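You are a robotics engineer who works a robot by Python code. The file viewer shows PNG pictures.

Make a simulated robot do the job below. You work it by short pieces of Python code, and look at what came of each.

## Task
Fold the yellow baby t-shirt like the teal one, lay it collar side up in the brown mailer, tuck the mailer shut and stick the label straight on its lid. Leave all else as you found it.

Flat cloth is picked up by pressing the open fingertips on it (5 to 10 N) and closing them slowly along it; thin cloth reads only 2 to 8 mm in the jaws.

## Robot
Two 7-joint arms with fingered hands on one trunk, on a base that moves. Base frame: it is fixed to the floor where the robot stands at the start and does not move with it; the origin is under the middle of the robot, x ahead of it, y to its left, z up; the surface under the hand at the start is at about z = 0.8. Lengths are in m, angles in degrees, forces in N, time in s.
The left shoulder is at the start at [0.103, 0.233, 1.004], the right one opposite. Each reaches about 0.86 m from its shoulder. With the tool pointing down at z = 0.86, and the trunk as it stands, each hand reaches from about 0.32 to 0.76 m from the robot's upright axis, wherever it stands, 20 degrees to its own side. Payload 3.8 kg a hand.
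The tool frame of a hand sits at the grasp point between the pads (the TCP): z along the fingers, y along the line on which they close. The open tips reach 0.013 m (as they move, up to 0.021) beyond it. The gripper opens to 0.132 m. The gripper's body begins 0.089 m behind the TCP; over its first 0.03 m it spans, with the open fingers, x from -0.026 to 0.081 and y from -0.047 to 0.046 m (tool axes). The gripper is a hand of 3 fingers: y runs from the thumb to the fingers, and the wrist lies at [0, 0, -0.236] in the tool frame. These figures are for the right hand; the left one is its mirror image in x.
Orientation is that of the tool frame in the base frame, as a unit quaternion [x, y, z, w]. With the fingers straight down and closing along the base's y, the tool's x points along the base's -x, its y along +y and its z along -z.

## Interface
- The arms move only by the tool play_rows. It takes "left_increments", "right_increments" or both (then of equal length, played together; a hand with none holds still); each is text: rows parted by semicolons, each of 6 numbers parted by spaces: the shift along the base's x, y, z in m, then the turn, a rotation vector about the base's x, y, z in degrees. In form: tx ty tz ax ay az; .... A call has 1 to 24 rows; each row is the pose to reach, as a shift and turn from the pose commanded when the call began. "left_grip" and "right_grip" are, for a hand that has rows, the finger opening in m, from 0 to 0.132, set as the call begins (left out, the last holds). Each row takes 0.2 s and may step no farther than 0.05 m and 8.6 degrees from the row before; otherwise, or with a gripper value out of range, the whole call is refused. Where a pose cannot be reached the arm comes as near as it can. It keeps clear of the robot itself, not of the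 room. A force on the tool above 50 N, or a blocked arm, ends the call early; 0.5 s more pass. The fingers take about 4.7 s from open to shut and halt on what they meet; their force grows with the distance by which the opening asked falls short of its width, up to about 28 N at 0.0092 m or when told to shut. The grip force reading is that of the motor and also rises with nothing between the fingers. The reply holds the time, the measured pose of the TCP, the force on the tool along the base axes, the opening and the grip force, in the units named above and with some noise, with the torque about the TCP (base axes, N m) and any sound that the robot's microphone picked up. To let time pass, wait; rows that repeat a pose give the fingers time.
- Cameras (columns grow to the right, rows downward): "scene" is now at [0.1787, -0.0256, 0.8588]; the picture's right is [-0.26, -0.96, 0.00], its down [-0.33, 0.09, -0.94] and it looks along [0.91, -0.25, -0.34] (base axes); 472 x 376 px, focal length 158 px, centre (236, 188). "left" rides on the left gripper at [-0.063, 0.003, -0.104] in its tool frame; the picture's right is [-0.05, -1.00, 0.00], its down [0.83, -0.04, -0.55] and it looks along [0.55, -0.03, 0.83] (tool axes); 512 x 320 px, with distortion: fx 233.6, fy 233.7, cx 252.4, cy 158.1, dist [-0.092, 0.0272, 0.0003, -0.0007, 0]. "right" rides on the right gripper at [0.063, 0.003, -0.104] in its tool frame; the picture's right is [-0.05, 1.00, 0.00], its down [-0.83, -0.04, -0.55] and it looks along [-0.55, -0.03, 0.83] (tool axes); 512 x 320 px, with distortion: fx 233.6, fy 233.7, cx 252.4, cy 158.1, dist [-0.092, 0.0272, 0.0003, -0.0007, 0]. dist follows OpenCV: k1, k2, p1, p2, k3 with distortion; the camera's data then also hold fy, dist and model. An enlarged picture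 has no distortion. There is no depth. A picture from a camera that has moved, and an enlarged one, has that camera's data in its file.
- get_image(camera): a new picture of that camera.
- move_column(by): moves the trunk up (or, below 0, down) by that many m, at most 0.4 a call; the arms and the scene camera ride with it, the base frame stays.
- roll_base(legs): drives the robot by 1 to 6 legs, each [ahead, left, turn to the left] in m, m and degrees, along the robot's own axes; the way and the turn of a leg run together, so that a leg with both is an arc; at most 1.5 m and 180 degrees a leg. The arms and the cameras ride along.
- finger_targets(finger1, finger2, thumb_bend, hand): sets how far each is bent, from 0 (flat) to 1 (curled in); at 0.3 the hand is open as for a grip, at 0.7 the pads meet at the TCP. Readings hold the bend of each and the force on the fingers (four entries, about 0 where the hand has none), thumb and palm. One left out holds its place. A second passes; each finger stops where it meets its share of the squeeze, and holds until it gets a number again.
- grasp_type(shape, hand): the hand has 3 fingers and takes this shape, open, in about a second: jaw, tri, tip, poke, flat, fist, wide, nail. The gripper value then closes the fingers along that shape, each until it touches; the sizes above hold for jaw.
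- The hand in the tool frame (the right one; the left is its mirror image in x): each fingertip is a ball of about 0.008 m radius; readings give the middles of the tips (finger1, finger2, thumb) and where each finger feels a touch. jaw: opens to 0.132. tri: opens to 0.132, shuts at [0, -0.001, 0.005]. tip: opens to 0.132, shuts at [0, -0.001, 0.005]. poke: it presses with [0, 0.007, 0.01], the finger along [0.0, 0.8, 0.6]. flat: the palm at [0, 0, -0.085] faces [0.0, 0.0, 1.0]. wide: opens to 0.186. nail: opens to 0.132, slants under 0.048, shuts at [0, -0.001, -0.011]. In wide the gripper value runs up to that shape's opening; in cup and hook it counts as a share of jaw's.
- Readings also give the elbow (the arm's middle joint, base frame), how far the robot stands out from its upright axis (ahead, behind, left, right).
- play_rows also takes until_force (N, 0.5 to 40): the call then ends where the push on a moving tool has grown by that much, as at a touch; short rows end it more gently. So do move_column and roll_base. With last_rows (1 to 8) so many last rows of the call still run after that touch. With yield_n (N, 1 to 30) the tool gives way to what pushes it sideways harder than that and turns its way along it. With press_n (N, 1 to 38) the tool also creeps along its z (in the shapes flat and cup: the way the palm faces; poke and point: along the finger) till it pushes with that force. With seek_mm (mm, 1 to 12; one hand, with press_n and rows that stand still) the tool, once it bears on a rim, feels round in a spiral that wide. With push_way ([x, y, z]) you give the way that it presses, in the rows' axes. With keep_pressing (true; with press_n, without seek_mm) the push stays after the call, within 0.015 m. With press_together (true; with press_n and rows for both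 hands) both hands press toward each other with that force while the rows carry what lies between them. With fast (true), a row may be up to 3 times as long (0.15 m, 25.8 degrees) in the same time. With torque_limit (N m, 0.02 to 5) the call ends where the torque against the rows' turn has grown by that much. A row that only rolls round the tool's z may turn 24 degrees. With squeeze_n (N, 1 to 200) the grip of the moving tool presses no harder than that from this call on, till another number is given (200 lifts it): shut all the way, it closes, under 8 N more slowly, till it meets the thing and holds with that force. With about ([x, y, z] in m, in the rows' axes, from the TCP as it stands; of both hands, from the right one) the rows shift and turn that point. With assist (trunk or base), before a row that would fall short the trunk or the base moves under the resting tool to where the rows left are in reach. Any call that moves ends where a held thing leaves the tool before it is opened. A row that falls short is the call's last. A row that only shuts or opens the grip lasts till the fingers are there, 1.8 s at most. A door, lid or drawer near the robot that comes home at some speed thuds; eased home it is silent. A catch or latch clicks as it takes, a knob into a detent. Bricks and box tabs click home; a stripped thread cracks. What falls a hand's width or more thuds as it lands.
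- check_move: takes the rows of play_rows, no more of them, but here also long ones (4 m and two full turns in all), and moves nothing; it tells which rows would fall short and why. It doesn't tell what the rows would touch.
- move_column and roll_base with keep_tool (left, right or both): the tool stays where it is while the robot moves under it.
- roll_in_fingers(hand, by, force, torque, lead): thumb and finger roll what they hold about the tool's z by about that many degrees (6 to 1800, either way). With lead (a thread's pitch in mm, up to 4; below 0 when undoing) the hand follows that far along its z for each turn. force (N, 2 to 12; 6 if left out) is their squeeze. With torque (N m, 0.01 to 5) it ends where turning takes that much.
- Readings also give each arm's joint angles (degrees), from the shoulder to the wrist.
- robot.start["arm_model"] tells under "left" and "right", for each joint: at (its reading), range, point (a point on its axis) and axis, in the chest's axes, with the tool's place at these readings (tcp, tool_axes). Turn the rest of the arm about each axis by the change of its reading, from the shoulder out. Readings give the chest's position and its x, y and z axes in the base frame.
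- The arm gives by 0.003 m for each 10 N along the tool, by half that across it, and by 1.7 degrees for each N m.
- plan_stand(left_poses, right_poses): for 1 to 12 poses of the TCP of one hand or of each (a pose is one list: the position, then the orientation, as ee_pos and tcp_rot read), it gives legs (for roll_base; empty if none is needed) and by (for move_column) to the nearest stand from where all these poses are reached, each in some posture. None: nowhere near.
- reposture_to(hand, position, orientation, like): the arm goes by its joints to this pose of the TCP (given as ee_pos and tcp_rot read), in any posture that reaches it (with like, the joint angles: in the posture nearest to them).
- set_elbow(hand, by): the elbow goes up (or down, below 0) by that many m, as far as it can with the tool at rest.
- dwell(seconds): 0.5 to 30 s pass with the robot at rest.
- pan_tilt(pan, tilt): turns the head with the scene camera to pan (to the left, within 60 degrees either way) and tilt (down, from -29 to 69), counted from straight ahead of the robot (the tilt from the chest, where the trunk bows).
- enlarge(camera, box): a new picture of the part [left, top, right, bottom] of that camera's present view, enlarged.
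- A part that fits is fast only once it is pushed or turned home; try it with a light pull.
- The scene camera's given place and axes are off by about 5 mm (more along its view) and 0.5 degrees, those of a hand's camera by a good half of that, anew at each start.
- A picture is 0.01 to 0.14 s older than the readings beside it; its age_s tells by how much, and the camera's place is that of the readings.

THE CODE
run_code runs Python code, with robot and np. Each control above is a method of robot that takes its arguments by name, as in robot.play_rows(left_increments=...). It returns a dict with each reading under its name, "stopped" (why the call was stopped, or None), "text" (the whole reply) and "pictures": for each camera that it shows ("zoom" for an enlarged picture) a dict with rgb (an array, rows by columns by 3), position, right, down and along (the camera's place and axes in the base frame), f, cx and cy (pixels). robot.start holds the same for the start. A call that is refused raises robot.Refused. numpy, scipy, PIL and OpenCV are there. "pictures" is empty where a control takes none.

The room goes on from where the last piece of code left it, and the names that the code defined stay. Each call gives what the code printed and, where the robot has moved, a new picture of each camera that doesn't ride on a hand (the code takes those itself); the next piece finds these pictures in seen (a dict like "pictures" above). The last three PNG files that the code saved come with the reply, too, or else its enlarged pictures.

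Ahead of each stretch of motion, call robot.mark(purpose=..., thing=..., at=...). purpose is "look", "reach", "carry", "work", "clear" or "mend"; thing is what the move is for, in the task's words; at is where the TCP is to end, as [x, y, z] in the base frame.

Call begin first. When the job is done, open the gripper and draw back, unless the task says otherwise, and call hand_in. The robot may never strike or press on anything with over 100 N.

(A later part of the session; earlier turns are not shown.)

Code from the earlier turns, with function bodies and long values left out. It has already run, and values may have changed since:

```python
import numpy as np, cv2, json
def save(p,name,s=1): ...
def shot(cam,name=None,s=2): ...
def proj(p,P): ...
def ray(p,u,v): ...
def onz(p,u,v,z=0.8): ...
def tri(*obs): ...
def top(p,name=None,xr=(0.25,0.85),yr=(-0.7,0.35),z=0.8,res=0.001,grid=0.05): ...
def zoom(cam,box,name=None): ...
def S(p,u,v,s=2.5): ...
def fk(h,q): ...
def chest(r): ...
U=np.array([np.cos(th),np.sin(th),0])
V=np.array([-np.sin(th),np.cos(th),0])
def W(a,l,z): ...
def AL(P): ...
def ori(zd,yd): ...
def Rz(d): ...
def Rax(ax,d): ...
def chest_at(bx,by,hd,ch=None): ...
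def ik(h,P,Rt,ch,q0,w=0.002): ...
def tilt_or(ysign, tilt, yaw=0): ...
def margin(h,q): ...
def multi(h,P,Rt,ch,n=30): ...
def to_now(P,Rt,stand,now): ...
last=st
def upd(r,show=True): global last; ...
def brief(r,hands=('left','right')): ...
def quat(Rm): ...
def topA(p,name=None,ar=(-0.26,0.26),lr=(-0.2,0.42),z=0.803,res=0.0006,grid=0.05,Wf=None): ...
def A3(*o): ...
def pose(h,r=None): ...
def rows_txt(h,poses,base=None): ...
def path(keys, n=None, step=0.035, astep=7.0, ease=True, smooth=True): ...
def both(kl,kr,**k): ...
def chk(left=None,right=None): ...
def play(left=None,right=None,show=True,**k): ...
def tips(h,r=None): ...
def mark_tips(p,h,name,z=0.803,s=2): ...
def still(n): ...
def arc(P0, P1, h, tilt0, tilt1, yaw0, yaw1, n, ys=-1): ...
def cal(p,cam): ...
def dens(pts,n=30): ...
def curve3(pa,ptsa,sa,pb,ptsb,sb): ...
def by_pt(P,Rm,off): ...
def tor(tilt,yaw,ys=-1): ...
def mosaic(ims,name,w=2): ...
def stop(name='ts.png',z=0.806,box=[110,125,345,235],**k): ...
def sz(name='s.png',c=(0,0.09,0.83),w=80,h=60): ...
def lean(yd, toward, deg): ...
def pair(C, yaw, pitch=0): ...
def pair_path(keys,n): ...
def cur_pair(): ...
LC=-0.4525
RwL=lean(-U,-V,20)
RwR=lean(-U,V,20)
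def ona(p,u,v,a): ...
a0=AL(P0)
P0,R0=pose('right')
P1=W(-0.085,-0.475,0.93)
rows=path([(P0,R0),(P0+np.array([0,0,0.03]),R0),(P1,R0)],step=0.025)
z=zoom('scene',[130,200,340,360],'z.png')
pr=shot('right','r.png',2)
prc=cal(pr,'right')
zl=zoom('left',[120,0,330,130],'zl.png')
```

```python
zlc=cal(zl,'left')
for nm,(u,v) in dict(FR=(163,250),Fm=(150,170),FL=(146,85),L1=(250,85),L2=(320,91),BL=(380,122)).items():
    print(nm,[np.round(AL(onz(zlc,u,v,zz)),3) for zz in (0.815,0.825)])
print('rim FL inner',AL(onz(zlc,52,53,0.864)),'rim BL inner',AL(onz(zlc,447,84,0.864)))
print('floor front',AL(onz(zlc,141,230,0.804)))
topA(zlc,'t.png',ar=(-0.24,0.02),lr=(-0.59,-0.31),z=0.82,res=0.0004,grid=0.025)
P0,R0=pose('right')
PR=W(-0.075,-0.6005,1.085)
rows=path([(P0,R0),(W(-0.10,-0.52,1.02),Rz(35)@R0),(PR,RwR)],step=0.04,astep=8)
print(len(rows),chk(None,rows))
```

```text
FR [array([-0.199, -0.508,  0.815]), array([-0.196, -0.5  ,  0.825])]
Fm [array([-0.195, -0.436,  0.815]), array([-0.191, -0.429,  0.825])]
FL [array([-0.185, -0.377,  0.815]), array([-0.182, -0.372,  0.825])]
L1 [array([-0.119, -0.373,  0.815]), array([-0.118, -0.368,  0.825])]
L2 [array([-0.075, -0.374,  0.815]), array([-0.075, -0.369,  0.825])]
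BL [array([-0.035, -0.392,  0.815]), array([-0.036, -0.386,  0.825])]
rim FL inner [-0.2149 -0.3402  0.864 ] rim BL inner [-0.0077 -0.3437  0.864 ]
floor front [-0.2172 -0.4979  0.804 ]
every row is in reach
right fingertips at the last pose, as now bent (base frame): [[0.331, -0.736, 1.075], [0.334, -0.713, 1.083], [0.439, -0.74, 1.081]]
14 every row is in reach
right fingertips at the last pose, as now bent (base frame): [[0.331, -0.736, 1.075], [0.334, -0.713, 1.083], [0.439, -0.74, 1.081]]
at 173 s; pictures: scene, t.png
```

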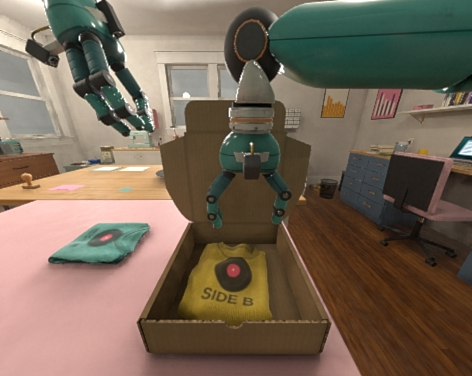

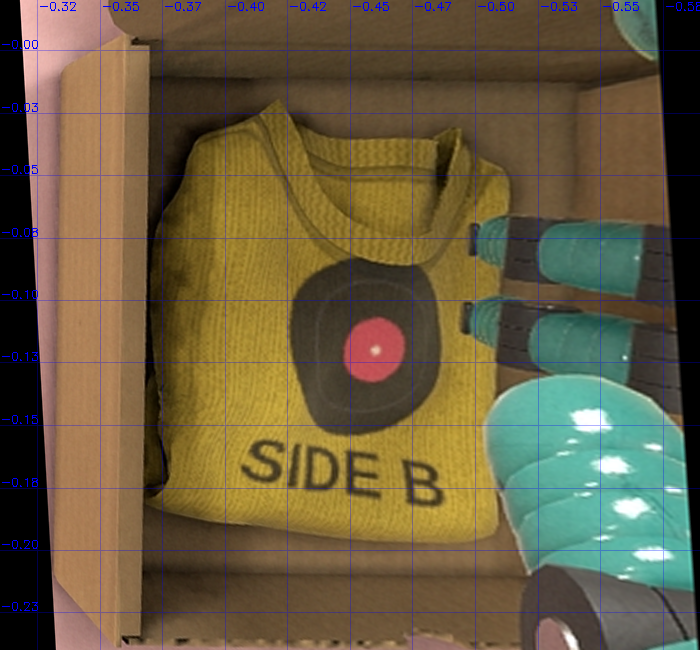

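```python
AH=-0.004
def wing_pose(side,phi,w=0.034,zt=1.03,yaw=None,back=0.0):
    # side +1 left, -1 right ; TCP so that the tip centre lies on the wing at radius w
    yaw=phi if yaw is None else yaw
    R=Rz(side*yaw)@(RwL if side>0 else RwR)
    C=W(AH,LC+side*0.1017,zt)
    d=Rz(side*phi)@(side*V)
    return C+w*d-R[:,2]*(0.005+back),R
for side,h in ((1,'left'),(-1,'right')):
    P,R=wing_pose(side,0,back=0.053); print(h,AL(P))
PL0,RL0=pose('left'); P0,R0=pose('right')
kr=[(W(-0.10,-0.52,1.02),Rz(35)@R0),(W(-0.075,-0.6005,1.085),RwR),wing_pose(-1,0,back=0.053),wing_pose(-1,0)]+[wing_pose(-1,p) for p in (20,40,60,80,100)]
kl=[(PL0,RL0),(PL0,RL0),wing_pose(1,0,back=0.053),wing_pose(1,0)]+[wing_pose(1,p) for p in (20,40,60,80,100)]
print(chk(kl,kr))
ch=chest(last)
for h,ks in (('left',kl),('right',kr)):
    q=np.array(last[h+'_joint angles'],float)
    for P,R in ks:
        out=ik(h,P,R,ch,q); 
        print(h,out if not isinstance(out,tuple) else [np.round(o,3) if np.ndim(o)==0 else np.round(o) for o in out])
        q=np.array(out[0] if isinstance(out,tuple) else out,float)
print([j['range'] for j in robot.start['arm_model']['right']['joints']] if 'joints' in robot.start['arm_model']['right'] else robot.start['arm_model']['right'].keys())
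```

```text
left [-0.004  -0.297   1.0845]
right [-0.004  -0.608   1.0845]
every row is in reach
left fingertips at the last pose, as now bent (base frame): [[0.444, -0.521, 1.026], [0.467, -0.52, 1.034], [0.453, -0.474, 1.031]]
right fingertips at the last pose, as now bent (base frame): [[0.435, -0.633, 1.025], [0.456, -0.64, 1.033], [0.412, -0.739, 1.031]]
every row is in reach
left fingertips at the last pose, as now bent (base frame): [[0.444, -0.521, 1.026], [0.467, -0.52, 1.034], [0.453, -0.474, 1.031]]
right fingertips at the last pose, as now bent (base frame): [[0.435, -0.633, 1.025], [0.456, -0.64, 1.033], [0.412, -0.739, 1.031]]
left [array([ 120.,   69., -102.,   98.,  -50.,   66.,   43.]), np.float64(0.0), np.float64(0.0), array([[-0., -0.,  1.],
       [ 0., -0.,  1.],
       [ 0., -0.,  1.],
       [ 0., -0.,  1.],
       [ 0., -0.,  1.],
       [ 0., -0.,  1.],
       [ 0., -0.,  1.]])]
left [array([ 120.,   69., -102.,   98.,  -50.,   66.,   43.]), np.float64(0.0), np.float64(0.0), array([[-0., -0.,  1.],
       [ 0., -0.,  1.],
       [ 0., -0.,  1.],
       [ 0., -0.,  1.],
       [ 0., -0.,  1.],
       [ 0., -0.,  1.],
       [ 0., -0.,  1.]])]
left [array([ 115.,   60., -101.,   78.,  -47.,   72.,   33.]), np.float64(0.0), np.float64(0.002), array([[-0., -0.,  1.],
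       [ 0., -0.,  1.],
       [ 0., -0.,  1.],
       [ 0., -0.,  1.],
       [ 0., -0.,  1.],
       [ 1., -0.,  1.],
       [ 1., -0.,  1.]])]
left [array([ 112.,   57., -102.,   80.,  -49.,   66.,   34.]), np.float64(0.0), np.float64(0.0), array([[-0., -0.,  1.],
       [ 0., -0.,  1.],
       [ 0., -0.,  1.],
       [ 0., -0.,  1.],
       [ 0., -0.,  1.],
       [ 1., -0.,  1.],
       [ 1., -0.,  1.]])]
left [array([ 117.,   61., -108.,   92.,  -54.,   55.,   60.]), np.float64(0.0), np.float64(0.002), array([[-0., -0.,  1.],
       [ 0., -0.,  1.],
       [ 0., -0.,  1.],
       [ 0., -0.,  1.],
       [ 0., -0.,  1.],
       [ 0., -0.,  1.],
       [ 0., -0.,  1.]])]
left [array([ 125.,   61., -116.,  101.,  -61.,   47.,   90.]), np.float64(0.0), np.float64(0.003), array([[-0., -0.,  1.],
       [-0., -0.,  1.],
       [ 0., -0.,  1.],
       [ 0., -0.,  1.],
       [ 0., -0.,  1.],
       [ 0., -0.,  1.],
       [ 0., -0.,  1.]])]
left [array([ 133.,   57., -124.,  106.,  -68.,   42.,  121.]), np.float64(0.0), np.float64(0.003), array([[-0., -0.,  1.],
       [-0., -0.,  1.],
       [ 0., -0.,  1.],
       [ 0., -0.,  1.],
       [ 0., -0.,  1.],
       [ 0., -0.,  1.],
       [ 0., -0.,  1.]])]
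left [array([ 139.,   49., -130.,  107.,  -70.,   41.,  149.]), np.float64(0.0), np.float64(0.002), array([[-0., -0.,  1.],
       [-0., -0.,  1.],
       [ 0., -0.,  1.],
       [ 0., -0.,  1.],
       [ 0., -0.,  1.],
       [ 0., -0.,  1.],
       [ 0., -0.,  1.]])]
left [array([ 142.,   40., -133.,  104.,  -66.,   44.,  170.]), np.float64(0.0), np.float64(0.002), array([[-0., -0.,  1.],
       [-0., -0.,  1.],
       [ 0., -0.,  1.],
       [ 0., -0.,  1.],
       [ 0., -0.,  1.],
       [ 0., -1.,  1.],
       [ 0., -0.,  1.]])]
right [array([ 89.,  45., -59., 103.,  89., -97., -49.]), np.float64(0.0), np.float64(0.002), array([[-0., -1.,  1.],
       [-0., -1.,  1.],
       [ 0., -1.,  1.],
       [ 0., -1.,  1.],
       [ 0., -1.,  1.],
       [ 0., -1.,  1.],
       [ 0., -1.,  1.]])]
right [array([  79.,   58.,  -41.,   97.,  101.,  -97., -122.]), np.float64(0.0), np.float64(0.003), array([[-0., -1.,  1.],
       [-0., -1.,  1.],
       [-0., -1.,  1.],
       [ 0., -1.,  1.],
       [ 0., -1.,  1.],
       [ 0., -1.,  1.],
       [ 0., -1.,  1.]])]
right [array([  84.,   51.,  -44.,   77.,   98.,  -99., -135.]), np.float64(0.0), np.float64(0.001), array([[-0., -1.,  1.],
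       [-0., -1.,  1.],
       [ 0., -1.,  1.],
       [ 0., -1.,  1.],
       [ 0., -1.,  1.],
       [ 0., -1.,  1.],
       [ 0., -1.,  1.]])]
right [array([  80.,   49.,  -46.,   79.,   95.,  -94., -134.]), np.float64(0.0), np.float64(0.0), array([[-0., -1.,  1.],
       [-0., -1.,  1.],
       [ 0., -1.,  1.],
       [ 0., -1.,  1.],
       [ 0., -1.,  1.],
       [ 0., -1.,  1.],
       [ 0., -1.,  1.]])]
right [array([  77.,   53.,  -45.,   91.,   90.,  -90., -108.]), np.float64(0.0), np.float64(0.002), array([[-0., -1.,  1.],
       [-0., -1.,  1.],
       [ 0., -1.,  1.],
       [ 0., -1.,  1.],
       [ 0., -1.,  1.],
       [ 0., -1.,  1.],
       [ 0., -1.,  1.]])]
right [array([ 77.,  54., -45., 100.,  83., -89., -81.]), np.float64(0.0), np.float64(0.001), array([[-0., -1.,  1.],
       [-0., -1.,  1.],
       [ 0., -1.,  1.],
       [ 0., -1.,  1.],
       [ 0., -1.,  1.],
       [ 0., -1.,  1.],
       [ 0., -1.,  1.]])]
right [array([ 78.,  52., -47., 106.,  76., -92., -55.]), np.float64(0.0), np.float64(0.001), array([[-0., -1.,  1.],
       [-0., -1.,  1.],
       [ 0., -1.,  1.],
       [ 0., -1.,  1.],
       [ 0., -1.,  1.],
       [ 0., -1.,  1.],
       [ 0., -1.,  1.]])]
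right [array([ 80.,  48., -49., 107.,  71., -99., -31.]), np.float64(0.0), np.float64(0.001), array([[-0., -1.,  1.],
       [-0., -1.,  1.],
       [ 0., -1.,  1.],
       [ 0., -1.,  1.],
       [ 0., -1.,  1.],
       [ 0., -1.,  1.],
       [ 0., -1.,  1.]])]
right [array([  83.,   41.,  -51.,  104.,   67., -106.,   -9.]), np.float64(0.0), np.float64(0.001), array([[-0., -1.,  1.],
       [-0., -1.,  1.],
       [ 0., -1.,  1.],
       [ 0., -1.,  1.],
       [ 0., -1.,  1.],
       [ 0., -1.,  1.],
       [ 0., -1.,  1.]])]
dict_keys(['at', 'range', 'point', 'axis', 'slides', 'tcp', 'tool_axes'])
at 173 s; pictures: scene
```

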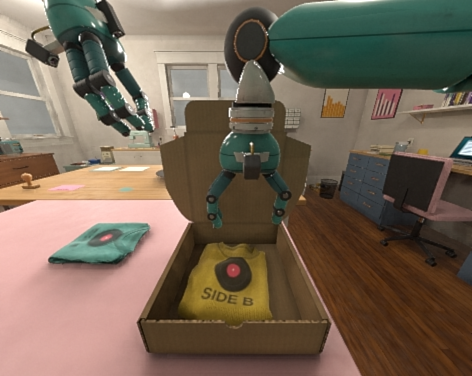

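```python
PL0,RL0=pose('left'); P0,R0=pose('right')
PR1,_=wing_pose(-1,0,back=0.053); PL1,_=wing_pose(1,0,back=0.053)
rr=path([(P0,R0),(W(-0.10,-0.53,1.025),Rz(40)@R0),(W(-0.07,-0.603,1.087),RwR),(PR1,RwR)],n=20)
rl=[(PL0,RL0)]*14+path([(PL0,RL0),(PL1,RwL)],n=6)
print(chk(rl,rr))
for P,R in rr: print(np.round(AL(P),3),np.round(AL(P-0.03*R[:,1]),3))
```

```text
every row is in reach
left fingertips at the last pose, as now bent (base frame): [[0.474, -0.43, 1.076], [0.471, -0.453, 1.084], [0.52, -0.447, 1.08]]
right fingertips at the last pose, as now bent (base frame): [[0.4, -0.753, 1.075], [0.403, -0.73, 1.083], [0.509, -0.757, 1.081]]
every row is in reach
left fingertips at the last pose, as now bent (base frame): [[0.474, -0.43, 1.076], [0.471, -0.453, 1.084], [0.52, -0.447, 1.08]]
right fingertips at the last pose, as now bent (base frame): [[0.4, -0.753, 1.075], [0.403, -0.73, 1.083], [0.509, -0.757, 1.081]]
[-0.088 -0.483  0.938] [-0.086 -0.513  0.938]
[-0.091 -0.489  0.951] [-0.087 -0.518  0.951]
[-0.094 -0.495  0.964] [-0.087 -0.524  0.964]
[-0.097 -0.501  0.978] [-0.087 -0.53   0.977]
[-0.099 -0.508  0.991] [-0.087 -0.536  0.991]
[-0.1   -0.515  1.004] [-0.086 -0.542  1.004]
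[-0.1   -0.523  1.016] [-0.083 -0.548  1.016]
[-0.1   -0.531  1.026] [-0.08  -0.554  1.026]
[-0.098 -0.539  1.036] [-0.077 -0.56   1.036]
[-0.097 -0.548  1.046] [-0.073 -0.566  1.045]
[-0.094 -0.557  1.056] [-0.069 -0.573  1.055]
[-0.091 -0.566  1.065] [-0.064 -0.579  1.064]
[-0.088 -0.575  1.073] [-0.06  -0.586  1.072]
[-0.084 -0.583  1.079] [-0.055 -0.591  1.078]
[-0.079 -0.591  1.083] [-0.05  -0.596  1.083]
[-0.075 -0.598  1.086] [-0.045 -0.6    1.086]
[-0.07  -0.603  1.087] [-0.04  -0.603  1.087]
[-0.054 -0.606  1.087] [-0.024 -0.606  1.087]
[-0.028 -0.608  1.086] [ 0.002 -0.608  1.086]
[-0.004 -0.608  1.085] [ 0.026 -0.608  1.085]
at 173 s; pictures: scene
```

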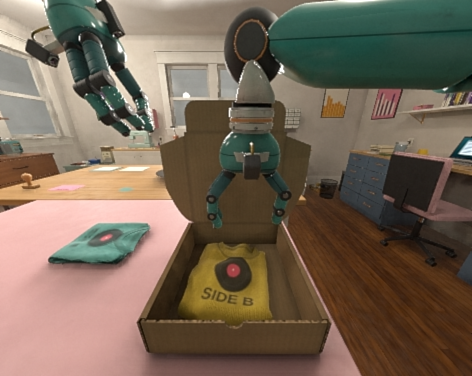

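```python
rr=path([(P0,R0),(W(-0.10,-0.53,1.025),Rz(40)@R0),(W(-0.07,-0.603,1.087),RwR),(PR1,RwR)],n=20,step=0.018,astep=7)
rl=[(PL0,RL0)]*13+path([(PL0,RL0),(PL1,RwL)],n=7)
robot.mark(purpose='reach',thing='side wings of the mailer lid',at=[float(x) for x in PR1])
r=play(left=rl,right=rr,right_grip=0.031)
pl=shot('left','l.png',2); pr=shot('right','r.png',2); ps=shot('scene','s.png',2)
```

```text
t 177.5 stopped: None | base [-0.0597, -0.5254, -7.7] chest [-0.0721, -0.5231, 1.1804]
  left [0.496, -0.4425, 1.0844] AL [-0.0043 -0.2968  1.0844] F [1.2, 1.1, 0.9] w 0.0313 gf 0.0 ff [0.1, 0.0, 0.0, 0.0, 0.0, 0.0] q [115, 60, -100, 77, -48, 73, 33]
  right [0.454, -0.7503, 1.0841] AL [-0.0041 -0.6075  1.0841] F [-0.1, 3.7, -1.4] w 0.0319 gf 0.0 ff [0.0, 0.0, 0.0, 0.0, 0.1, 0.1] q [86, 53, -48, 77, 100, -97, -135]
  > left joints allow a turn about the tool's z of: [210.0, -160.0]
  > right joints allow a turn about the tool's z of: [310.0, -30.0]
at 177 s; pictures: scene, l.png, r.png, s.png
```

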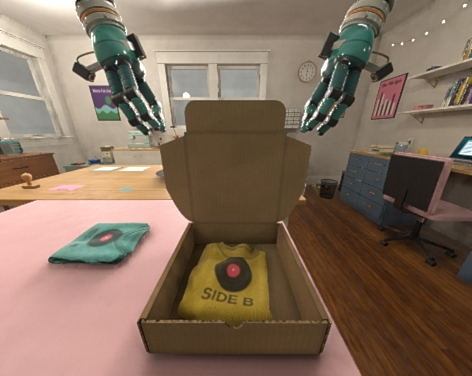

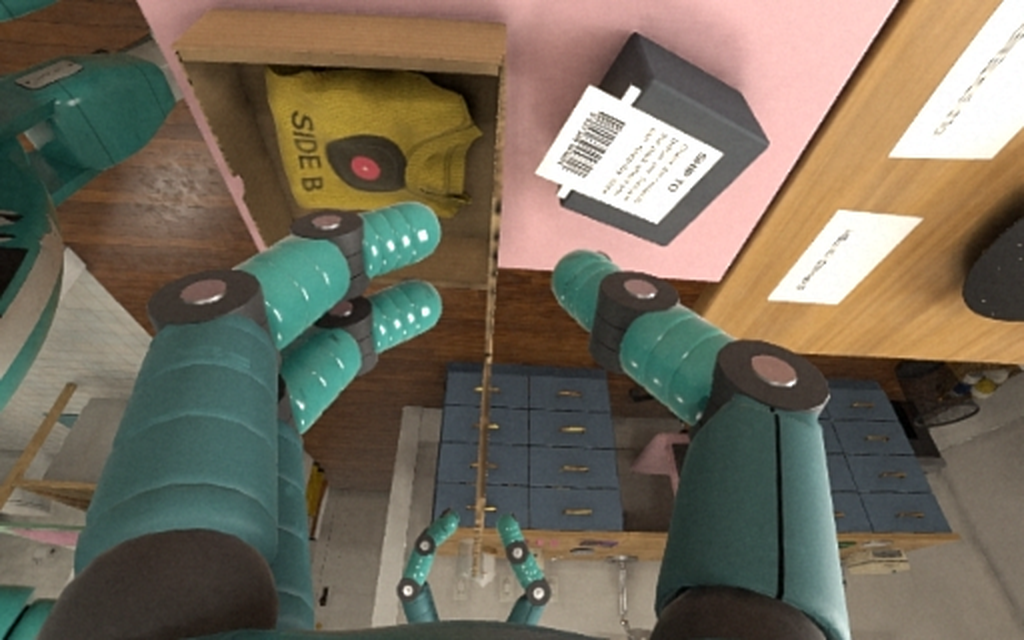

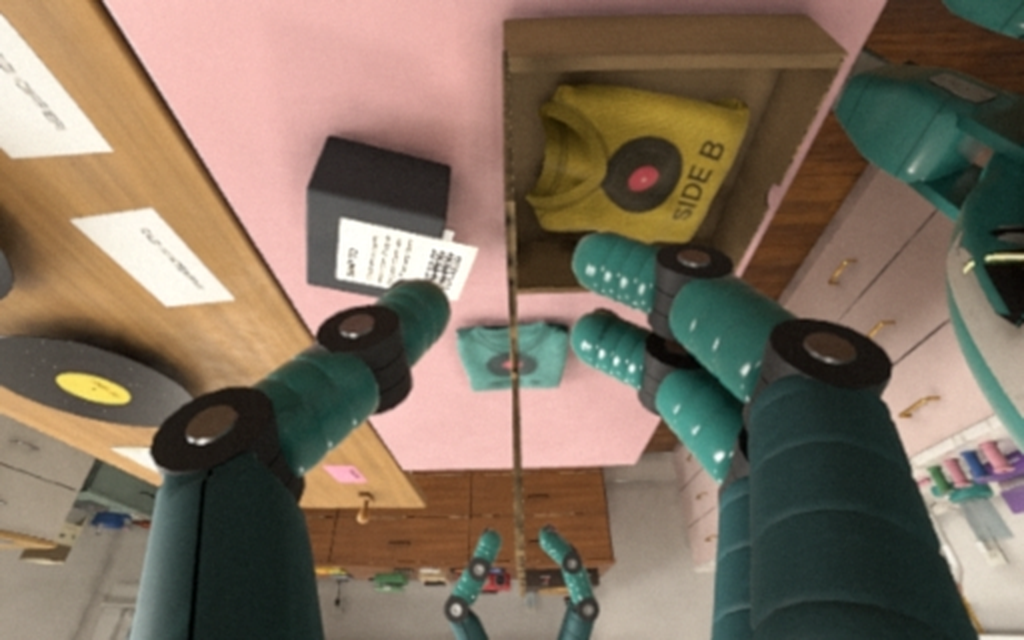

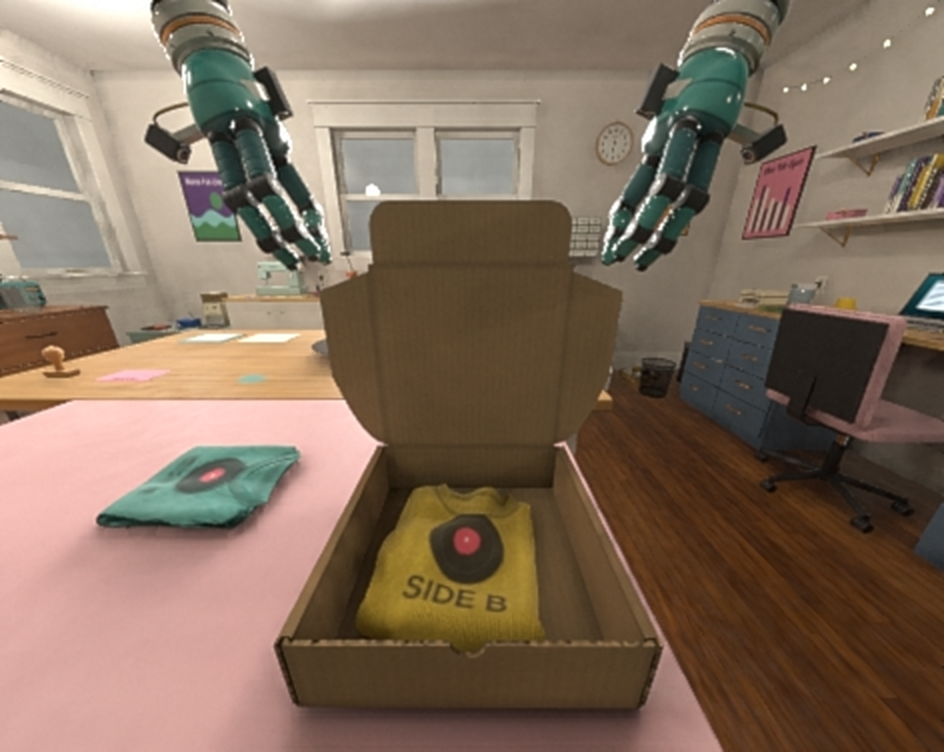

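```python
zlabL=zoom('left',[250,10,400,130],'zl.png')
zlabR=zoom('right',[140,60,260,160],'zr.png')
z=zoom('scene',[130,90,340,240])
mark_tips(z,'left','m1.png',s=2)
from PIL import Image, ImageDraw
im=Image.fromarray(z['rgb']).resize((z['rgb'].shape[1]*2,z['rgb'].shape[0]*2),Image.LANCZOS); d=ImageDraw.Draw(im)
def dot(P,c):
    u,v=proj(z,P)[:2]; d.ellipse([2*u-2,2*v-2,2*u+2,2*v+2],fill=c)
for h in ('left','right'):
    for t in tips(h): dot(np.array(t),(255,0,0))
for s in (1,-1):
    for zz in (0.9,0.95,1.0,1.05): dot(W(AH,LC+s*0.1017,zz),(0,0,255))
    for zz in (0.96,1.0,1.049): dot(W(AH,LC+s*0.154,zz),(0,255,255))
im.save('m1.png')
Image.fromarray(zlabL['rgb']).resize((zlabL['rgb'].shape[1]*2,zlabL['rgb'].shape[0]*2),Image.LANCZOS).save('zl.png')
Image.fromarray(zlabR['rgb']).resize((zlabR['rgb'].shape[1]*2,zlabR['rgb'].shape[0]*2),Image.LANCZOS).save('zr.png')
print(tips('left'))
```

```text
Traceback (most recent call last):
  File "code80", line 10, in <module>
    for t in tips(h): dot(np.array(t),(255,0,0))
                      ~~~^^^^^^^^^^^^^^^^^^^^^^^
  File "code80", line 8, in dot
    u,v=proj(z,P)[:2]; d.ellipse([2*u-2,2*v-2,2*u+2,2*v+2],fill=c)
    ^^^
ValueError: not enough values to unpack (expected 2, got 1)
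at 177 s; pictures: zl.png, zr.png, m1.png
```

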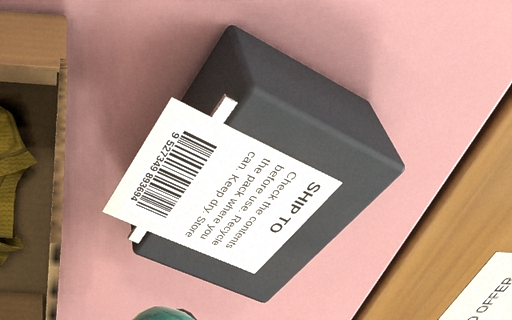

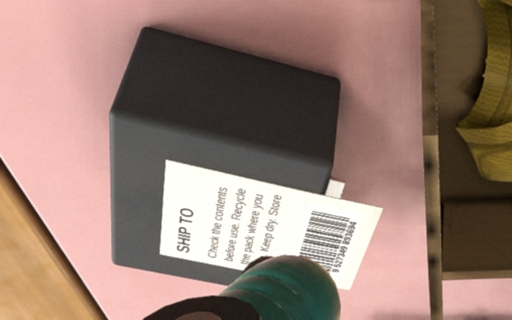

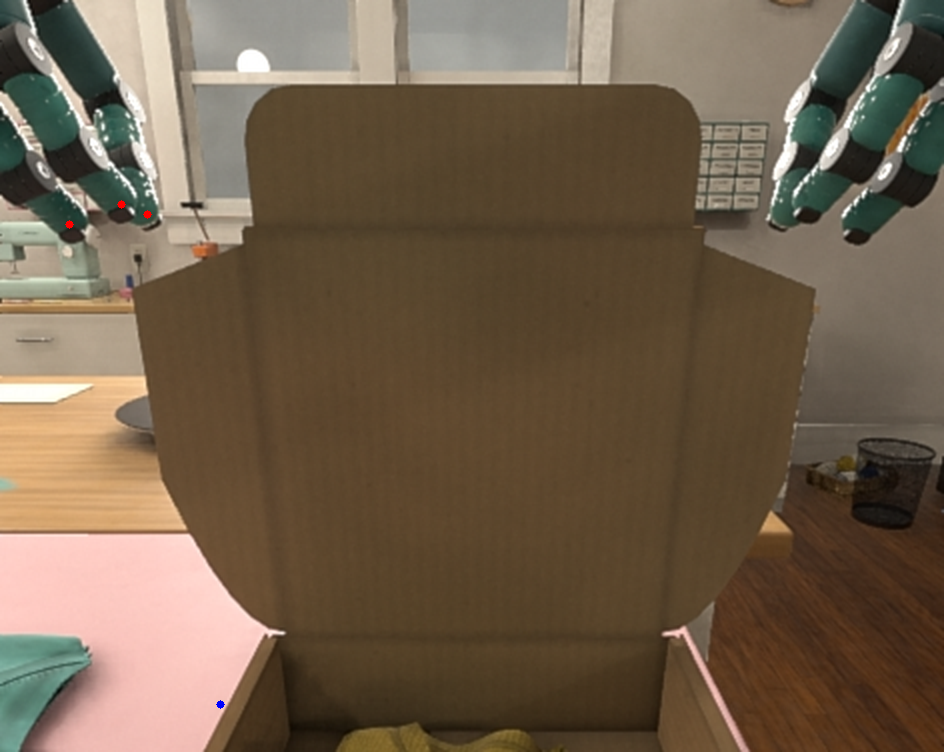

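```python
for nm,(u,v) in dict(Lth=(148,217),Lf2=(120,208),Lf1=(71,229),Rth=(779,217),Rf2=(809,209),Rf1=(857,231)).items():
    a=0.020 if 'th' in nm else -0.028
    print(nm,np.round(AL(ona(z,u/2,v/2,a)),4))
print([np.round(AL(np.array(t)),4) for t in tips('left')],[np.round(AL(np.array(t)),4) for t in tips('right')])
for nm,(u,v) in dict(Ltip=(134,288),Rtip=(815,288),Lcr=(250,300),Rcr=(697,300),Lcr2=(272,560),Rcr2=(675,560),fl=(244,228),fr=(704,228),ftop=(470,85)).items():
    print(nm,np.round(AL(ona(z,u/2,v/2,AH)),4))
cL=cal(zlabL,'left'); cR=cal(zlabR,'right')
# label corners
print('top right (text)',A3(S(cL,253,274,1),S(cR,166,160,1)))
print('top left',A3(S(cL,342,181,1),S(cR,160,255,1)))
print('bottom right',A3(S(cL,103,211,1),S(cR,382,208,1)))
print('bottom left',A3(S(cL,171,97,1),S(cR,349,290,1)))
print('disp back right top',A3(S(cL,266,301,1),S(cR,111,112,1)))
print('disp back left top',A3(S(cL,403,168,1),S(cR,113,263,1)))
print('peel bar right',A3(S(cL,133,240,1),S(cR,338,182,1)))
```

```text
Lth [-0.4954 -0.219   1.079 ]
Lf2 [-0.5416 -0.2354  1.0823]
Lf1 [-0.5445 -0.214   1.0742]
Rth [-0.455  -0.5138  1.079 ]
Rf2 [-0.5035 -0.513   1.0819]
Rf1 [-0.5007 -0.5339  1.0735]
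[array([-0.0278, -0.2866,  1.0761]), array([-0.0278, -0.3093,  1.0837]), array([ 0.0197, -0.2986,  1.0803])] [array([-0.0262, -0.6172,  1.075 ]), array([-0.0264, -0.5945,  1.0833]), array([ 0.0207, -0.6063,  1.0807])]
Ltip [-0.5192 -0.2215  1.0486]
Rtip [-0.4772 -0.5282  1.0487]
Lcr [-0.5122 -0.2732  1.0433]
Rcr [-0.4844 -0.4756  1.0434]
Lcr2 [-0.5126 -0.2702  0.9113]
Rcr2 [-0.4841 -0.4782  0.9114]
fl [-0.5121 -0.2739  1.0744]
fr [-0.4845 -0.4754  1.0744]
ftop [-0.4985 -0.3731  1.1304]
top right (text) (array([ 0.1303, -0.4617,  0.8721]), [0.002, 0.002])
top left (array([ 0.1585, -0.3896,  0.8717]), [0.0018, 0.0018])
bottom right (array([ 0.0247, -0.4186,  0.8708]), [0.0012, 0.0012])
bottom left (array([ 0.0519, -0.3479,  0.8715]), [0.0015, 0.0015])
disp back right top (array([ 0.1489, -0.4896,  0.8681]), [0.0016, 0.0016])
disp back left top (array([ 0.1905, -0.3813,  0.8689]), [0.0019, 0.0019])
peel bar right (array([ 0.0461, -0.4394,  0.8706]), [0.0014, 0.0014])
at 177 s; pictures: none, as the robot has not moved
```

```python
LAB=dict(TR=(0.1303,-0.4617,0.872),TL=(0.1585,-0.3896,0.872),BR=(0.0247,-0.4186,0.871),BL=(0.0519,-0.3479,0.8715))
for nm,(u,v) in dict(Lth=(148,217),Lf2=(120,208),Lf1=(71,229),Rth=(779,217),Rf2=(809,209),Rf1=(857,231)).items():
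    a=0.020 if 'th' in nm else -0.027
    print(nm,np.round(ona(z,u/2,v/2,a),4))
for nm,(u,v) in dict(Ltip=(134,288),Rtip=(815,288),Lcr=(250,300),Rcr=(697,300),Lcr2=(272,560),Rcr2=(675,560),fl=(244,228),fr=(704,228),ftop=(470,85)).items():
    print(nm,np.round(ona(z,u/2,v/2,AH),4))
```

```text
Lth [ 0.02   -0.2987  1.079 ]
Lf2 [-0.027  -0.3082  1.0823]
Lf1 [-0.027  -0.2866  1.0742]
Rth [ 0.02   -0.5963  1.079 ]
Rf2 [-0.027  -0.5894  1.0819]
Rf1 [-0.027  -0.6105  1.0735]
Ltip [-0.004  -0.298   1.0486]
Rtip [-0.004  -0.6075  1.0487]
Lcr [-0.004  -0.3501  1.0433]
Rcr [-0.004  -0.5545  1.0434]
Lcr2 [-0.004  -0.3472  0.9113]
Rcr2 [-0.004  -0.5571  0.9114]
fl [-0.004  -0.3508  1.0744]
fr [-0.004  -0.5543  1.0744]
ftop [-0.004  -0.451   1.1304]
at 177 s; pictures: none, as the robot has not moved
```

```python
OFF={1:0.001*V,-1:-0.006*V}
def wp(side,*a,**k):
    P,R=wing_pose(side,*a,**k); return P+OFF[side],R
PL0,RL0=pose('left'); P0,R0=pose('right')
rl=path([(PL0,RL0),wp(1,0)],n=5); rr=path([(P0,R0),wp(-1,0)],n=5)
robot.mark(purpose='reach',thing='side wings of the mailer lid',at=[float(x) for x in wp(-1,0)[0]])
r=play(left=rl,right=rr,left_grip=0.02,right_grip=0.02,until_force=None) if False else play(left=rl,right=rr,left_grip=0.02,right_grip=0.02)
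r=play(left=[wp(1,0)],right=[wp(-1,0)],left_grip=0.0,right_grip=0.0,squeeze_n=8)
pl=shot('left','l.png',2); pr=shot('right','r.png',2); z=zoom('scene',[130,90,340,240],'z.png')
```

```text
t 179.4 stopped: None | base [-0.0597, -0.5255, -7.7] chest [-0.072, -0.5233, 1.1804]
  left [0.4945, -0.4598, 1.0341] AL [-0.0034 -0.3142  1.0341] F [1.3, 1.3, 0.9] w 0.0197 gf 0.0 ff [0.0, 0.0, 0.0, 0.0, 0.1, 0.1] q [111, 58, -101, 80, -50, 66, 34]
  right [0.4556, -0.7394, 1.0343] AL [-0.004  -0.5965  1.0343] F [-0.3, 3.7, -1.5] w 0.0197 gf 0.1 ff [0.1, 0.0, 0.1, 0.1, 0.0, 0.1] q [81, 51, -49, 80, 97, -92, -134]
  > left joints allow a turn about the tool's z of: [210.0, -160.0]
  > right joints allow a turn about the tool's z of: [310.0, -30.0]
t 180.1 stopped: None | base [-0.0597, -0.5255, -7.7] chest [-0.072, -0.5232, 1.1804]
  left [0.4942, -0.4598, 1.0349] AL [-0.0037 -0.3142  1.0349] F [1.2, 1.2, 0.4] w 0.007 gf 0.0 ff [0.0, 0.0, 0.1, 0.0, 0.0, 0.0] q [111, 58, -101, 80, -50, 66, 34]
  right [0.4563, -0.7397, 1.0351] AL [-0.0033 -0.5967  1.0351] F [-0.5, 3.9, -1.3] w 0.0067 gf 0.1 ff [0.1, 0.1, 0.0, 0.0, 0.1, 0.1] q [82, 51, -50, 79, 97, -92, -135]
  > left joints allow a turn about the tool's z of: [210.0, -160.0]
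  > right joints allow a turn about the tool's z of: [310.0, -30.0]
at 180 s; pictures: scene, l.png, r.png, z.png
```

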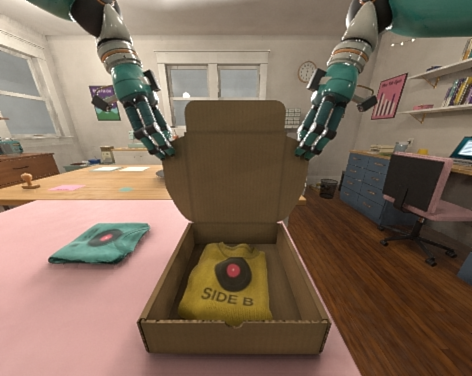

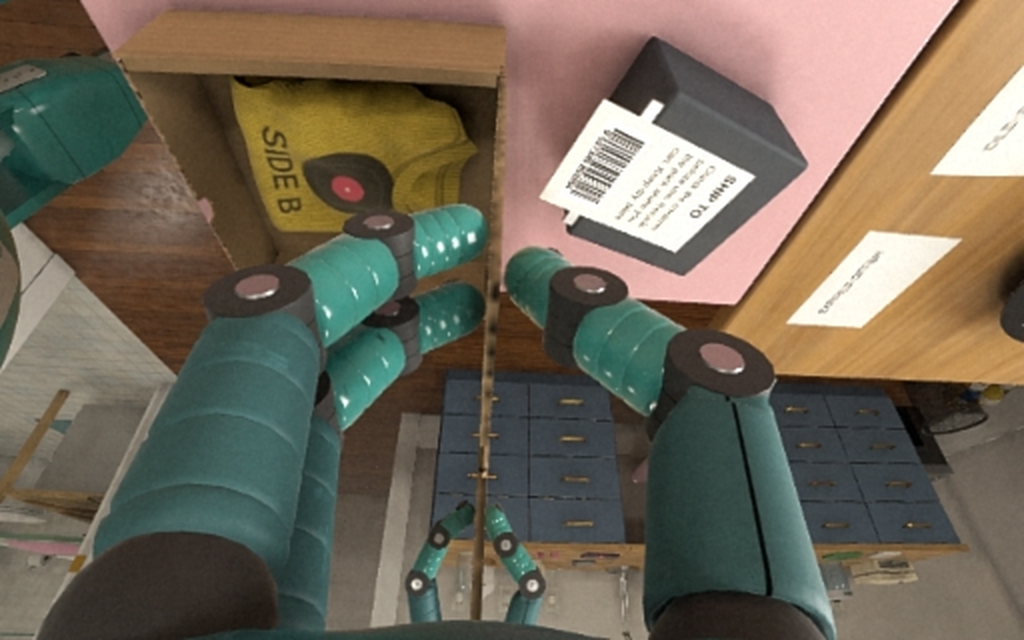

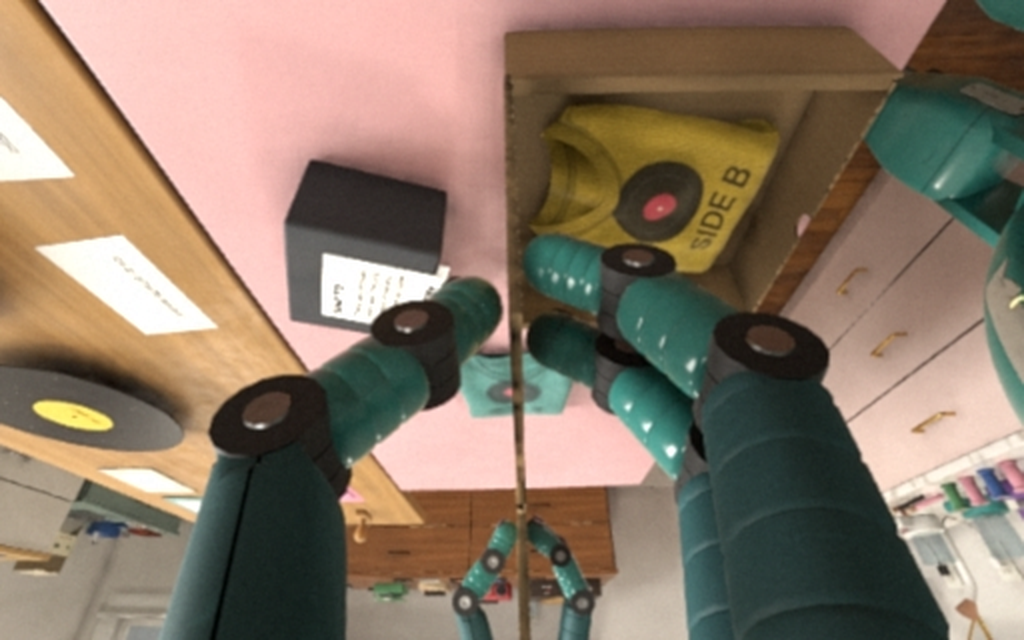

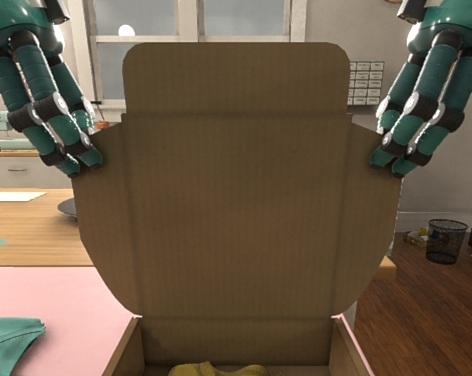

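```python
phis=[0,0,4,10,17,24,31,38,45,51,55]
rl=[wp(1,p) for p in phis]; rr=[wp(-1,p) for p in phis]
robot.mark(purpose='work',thing='side wings of the mailer lid',at=[float(x) for x in rr[-1][0]])
r=play(left=rl,right=rr)
print(r['left_moment'],r['right_moment'])
pl=shot('left','l.png',2); pr=shot('right','r.png',2); z=zoom('scene',[100,70,370,370],'z.png')
```

```text
t 182.8 stopped: None | base [-0.0597, -0.5255, -7.7] chest [-0.0724, -0.5233, 1.1805]
  left [0.4618, -0.4684, 1.0345] AL [-0.0346 -0.3271  1.0345] F [2.0, 5.4, 1.8] w 0.0 gf 8.3 ff [1.7, 4.9, 0.1, 0.0, 9.2, 0.0] q [131, 58, -123, 105, -66, 43, 112]
  right [0.4276, -0.7215, 1.0354] AL [-0.0342 -0.5825  1.0354] F [-0.8, -3.4, 0.2] w 0.0 gf 7.7 ff [1.5, 4.5, 0.0, 0.0, 9.6, 0.1] q [81, 57, -53, 105, 82, -86, -60]
  > left joints allow a turn about the tool's z of: [290.0, -80.0]
  > right joints allow a turn about the tool's z of: [240.0, -110.0]
[-0.15, 0.34, -0.16] [-0.26, -0.03, -0.09]
at 183 s; pictures: scene, l.png, r.png, z.png
```

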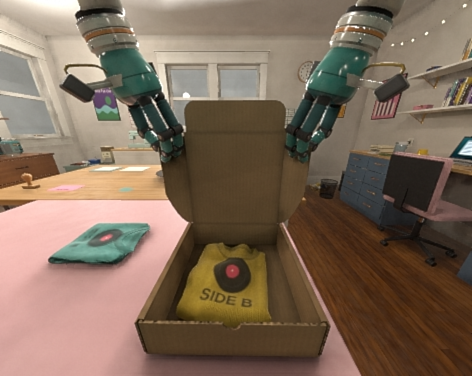

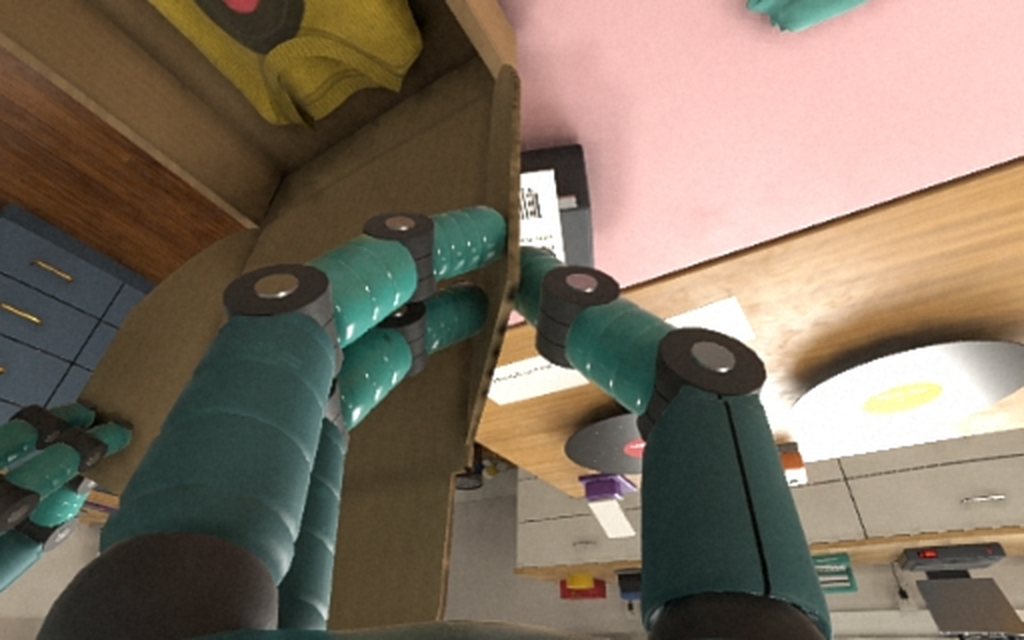

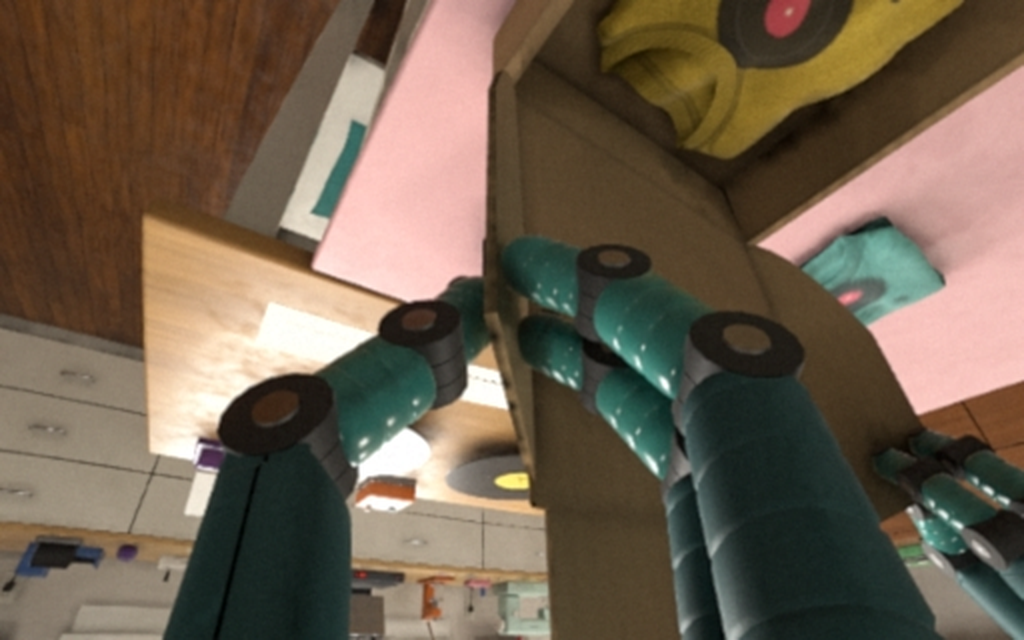

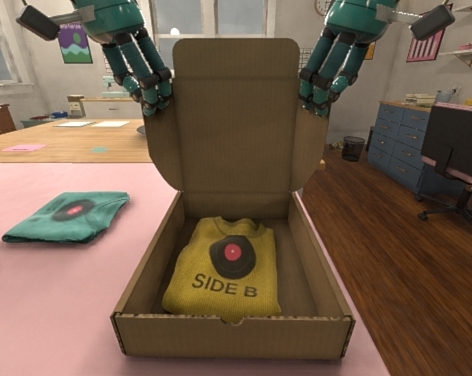

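```python
def thumb_pose(side,phi,yaw,g,w=0.034,zt=1.03,gap=0.0095):
    R=Rz(side*yaw)@(RwL if side>0 else RwR)
    C=W(AH,LC+side*0.1017,zt)+OFF[side]
    T=C+w*(Rz(side*phi)@(side*V))+gap*(Rz(side*phi)@U)
    return T-R@np.array([0,-(g/2+0.009),0.0045]),R
phis=[59,64,69,72]
rl=[wp(1,p) for p in phis]; rr=[wp(-1,p) for p in phis]
seq=[(73,71,0.008),(76,69,0.018),(81,67,0.026),(87,65,0.028),(94,62,0.028),(101,60,0.028),(108,58,0.028),(114,56,0.028),(118,55,0.028)]
rl2=[thumb_pose(1,*s) for s in seq]; rr2=[thumb_pose(-1,*s) for s in seq]
print(chk(rl+rl2,rr+rr2))
for (P,R),(Q,_) in zip(rl+rl2,rr+rr2): print(np.round(AL(P),4),np.round(AL(Q),4))
```

```text
every row is in reach
left fingertips at the last pose, as now bent (base frame): [[0.427, -0.513, 1.027], [0.441, -0.531, 1.034], [0.444, -0.51, 1.031]]
right fingertips at the last pose, as now bent (base frame): [[0.405, -0.669, 1.025], [0.424, -0.656, 1.033], [0.422, -0.677, 1.03]]
every row is in reach
left fingertips at the last pose, as now bent (base frame): [[0.427, -0.513, 1.027], [0.441, -0.531, 1.034], [0.444, -0.51, 1.031]]
right fingertips at the last pose, as now bent (base frame): [[0.405, -0.669, 1.025], [0.424, -0.656, 1.033], [0.422, -0.677, 1.03]]
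[-0.0346 -0.3314  1.0347] [-0.0346 -0.5786  1.0347]
[-0.0361 -0.3341  1.0347] [-0.0361 -0.5759  1.0347]
[-0.0373 -0.337   1.0347] [-0.0373 -0.573   1.0347]
[-0.038  -0.3388  1.0347] [-0.038  -0.5712  1.0347]
[-0.0394 -0.3426  1.0342] [-0.0394 -0.5674  1.0342]
[-0.0426 -0.3486  1.0342] [-0.0426 -0.5614  1.0342]
[-0.0461 -0.3547  1.0342] [-0.0461 -0.5553  1.0342]
[-0.0486 -0.3587  1.0342] [-0.0486 -0.5513  1.0342]
[-0.0507 -0.3623  1.0342] [-0.0507 -0.5477  1.0342]
[-0.052  -0.3661  1.0342] [-0.052  -0.5439  1.0342]
[-0.0528 -0.37    1.0342] [-0.0528 -0.54    1.0342]
[-0.0531 -0.3732  1.0342] [-0.0531 -0.5368  1.0342]
[-0.0529 -0.3753  1.0342] [-0.0529 -0.5347  1.0342]
at 183 s; pictures: scene
```

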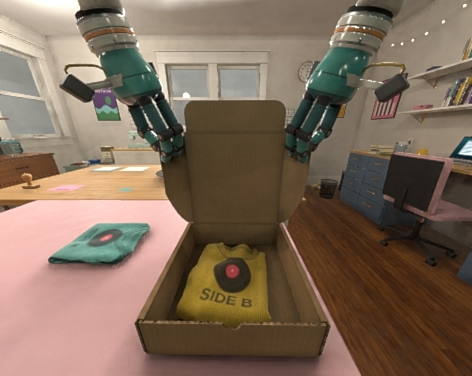

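```python
seq=[(73,71,0.008,0.034),(76,69,0.018,0.0335),(81,67,0.026,0.033),(87,65,0.028,0.032),(94,62,0.028,0.031),(101,60,0.028,0.0305),(108,58,0.028,0.03),(114,56,0.028,0.03),(117,55,0.028,0.03)]
rl2=[thumb_pose(1,*s) for s in seq]; rr2=[thumb_pose(-1,*s) for s in seq]
robot.mark(purpose='work',thing='side wings of the mailer lid',at=[float(x) for x in rr2[-1][0]])
r=play(left=rl,right=rr)
r=play(left=rl2,right=rr2,left_grip=0.028,right_grip=0.028)
print(r['left_moment'],r['right_moment'])
pl=shot('left','l.png',2); pr=shot('right','r.png',2); z=zoom('scene',[130,90,340,240],'z.png')
```

```text
t 184.0 stopped: None | base [-0.0597, -0.5255, -7.7] chest [-0.0725, -0.5232, 1.1805]
  left [0.4571, -0.48, 1.0352] AL [-0.0377 -0.3393  1.0352] F [1.8, 5.3, 1.9] w 0.0 gf 8.0 ff [1.4, 3.7, 0.0, 0.1, 8.5, 0.1] q [137, 52, -128, 107, -69, 41, 138]
  right [0.4254, -0.7096, 1.0353] AL [-0.038  -0.571   1.0353] F [-0.8, -3.1, 2.3] w 0.0 gf 7.8 ff [2.3, 3.5, 0.1, 0.0, 9.1, 0.0] q [84, 54, -55, 108, 76, -90, -39]
  > left joints allow a turn about the tool's z of: [310.0, -50.0]
  > right joints allow a turn about the tool's z of: [220.0, -130.0]
t 186.3 stopped: None | base [-0.0597, -0.5255, -7.7] chest [-0.0723, -0.5233, 1.1805]
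  left [0.4412, -0.5118, 1.0345] AL [-0.0491 -0.3729  1.0345] F [2.4, 5.9, 1.6] w 0.027 gf 0.0 ff [0.1, 0.0, 0.0, 0.0, 4.3, 0.0] q [133, 52, -122, 106, -67, 41, 121]
  right [0.4192, -0.6741, 1.0335] AL [-0.0489 -0.5367  1.0335] F [-0.9, -3.4, -0.8] w 0.0278 gf 0.1 ff [0.1, 0.1, 0.0, 0.0, 4.7, 0.0] q [84, 51, -54, 106, 80, -87, -54]
  > left joints allow a turn about the tool's z of: [300.0, -80.0]
  > right joints allow a turn about the tool's z of: [230.0, -120.0]
[-0.12, 0.3, -0.02] [-0.26, -0.02, -0.21]
at 186 s; pictures: scene, l.png, r.png, z.png
```

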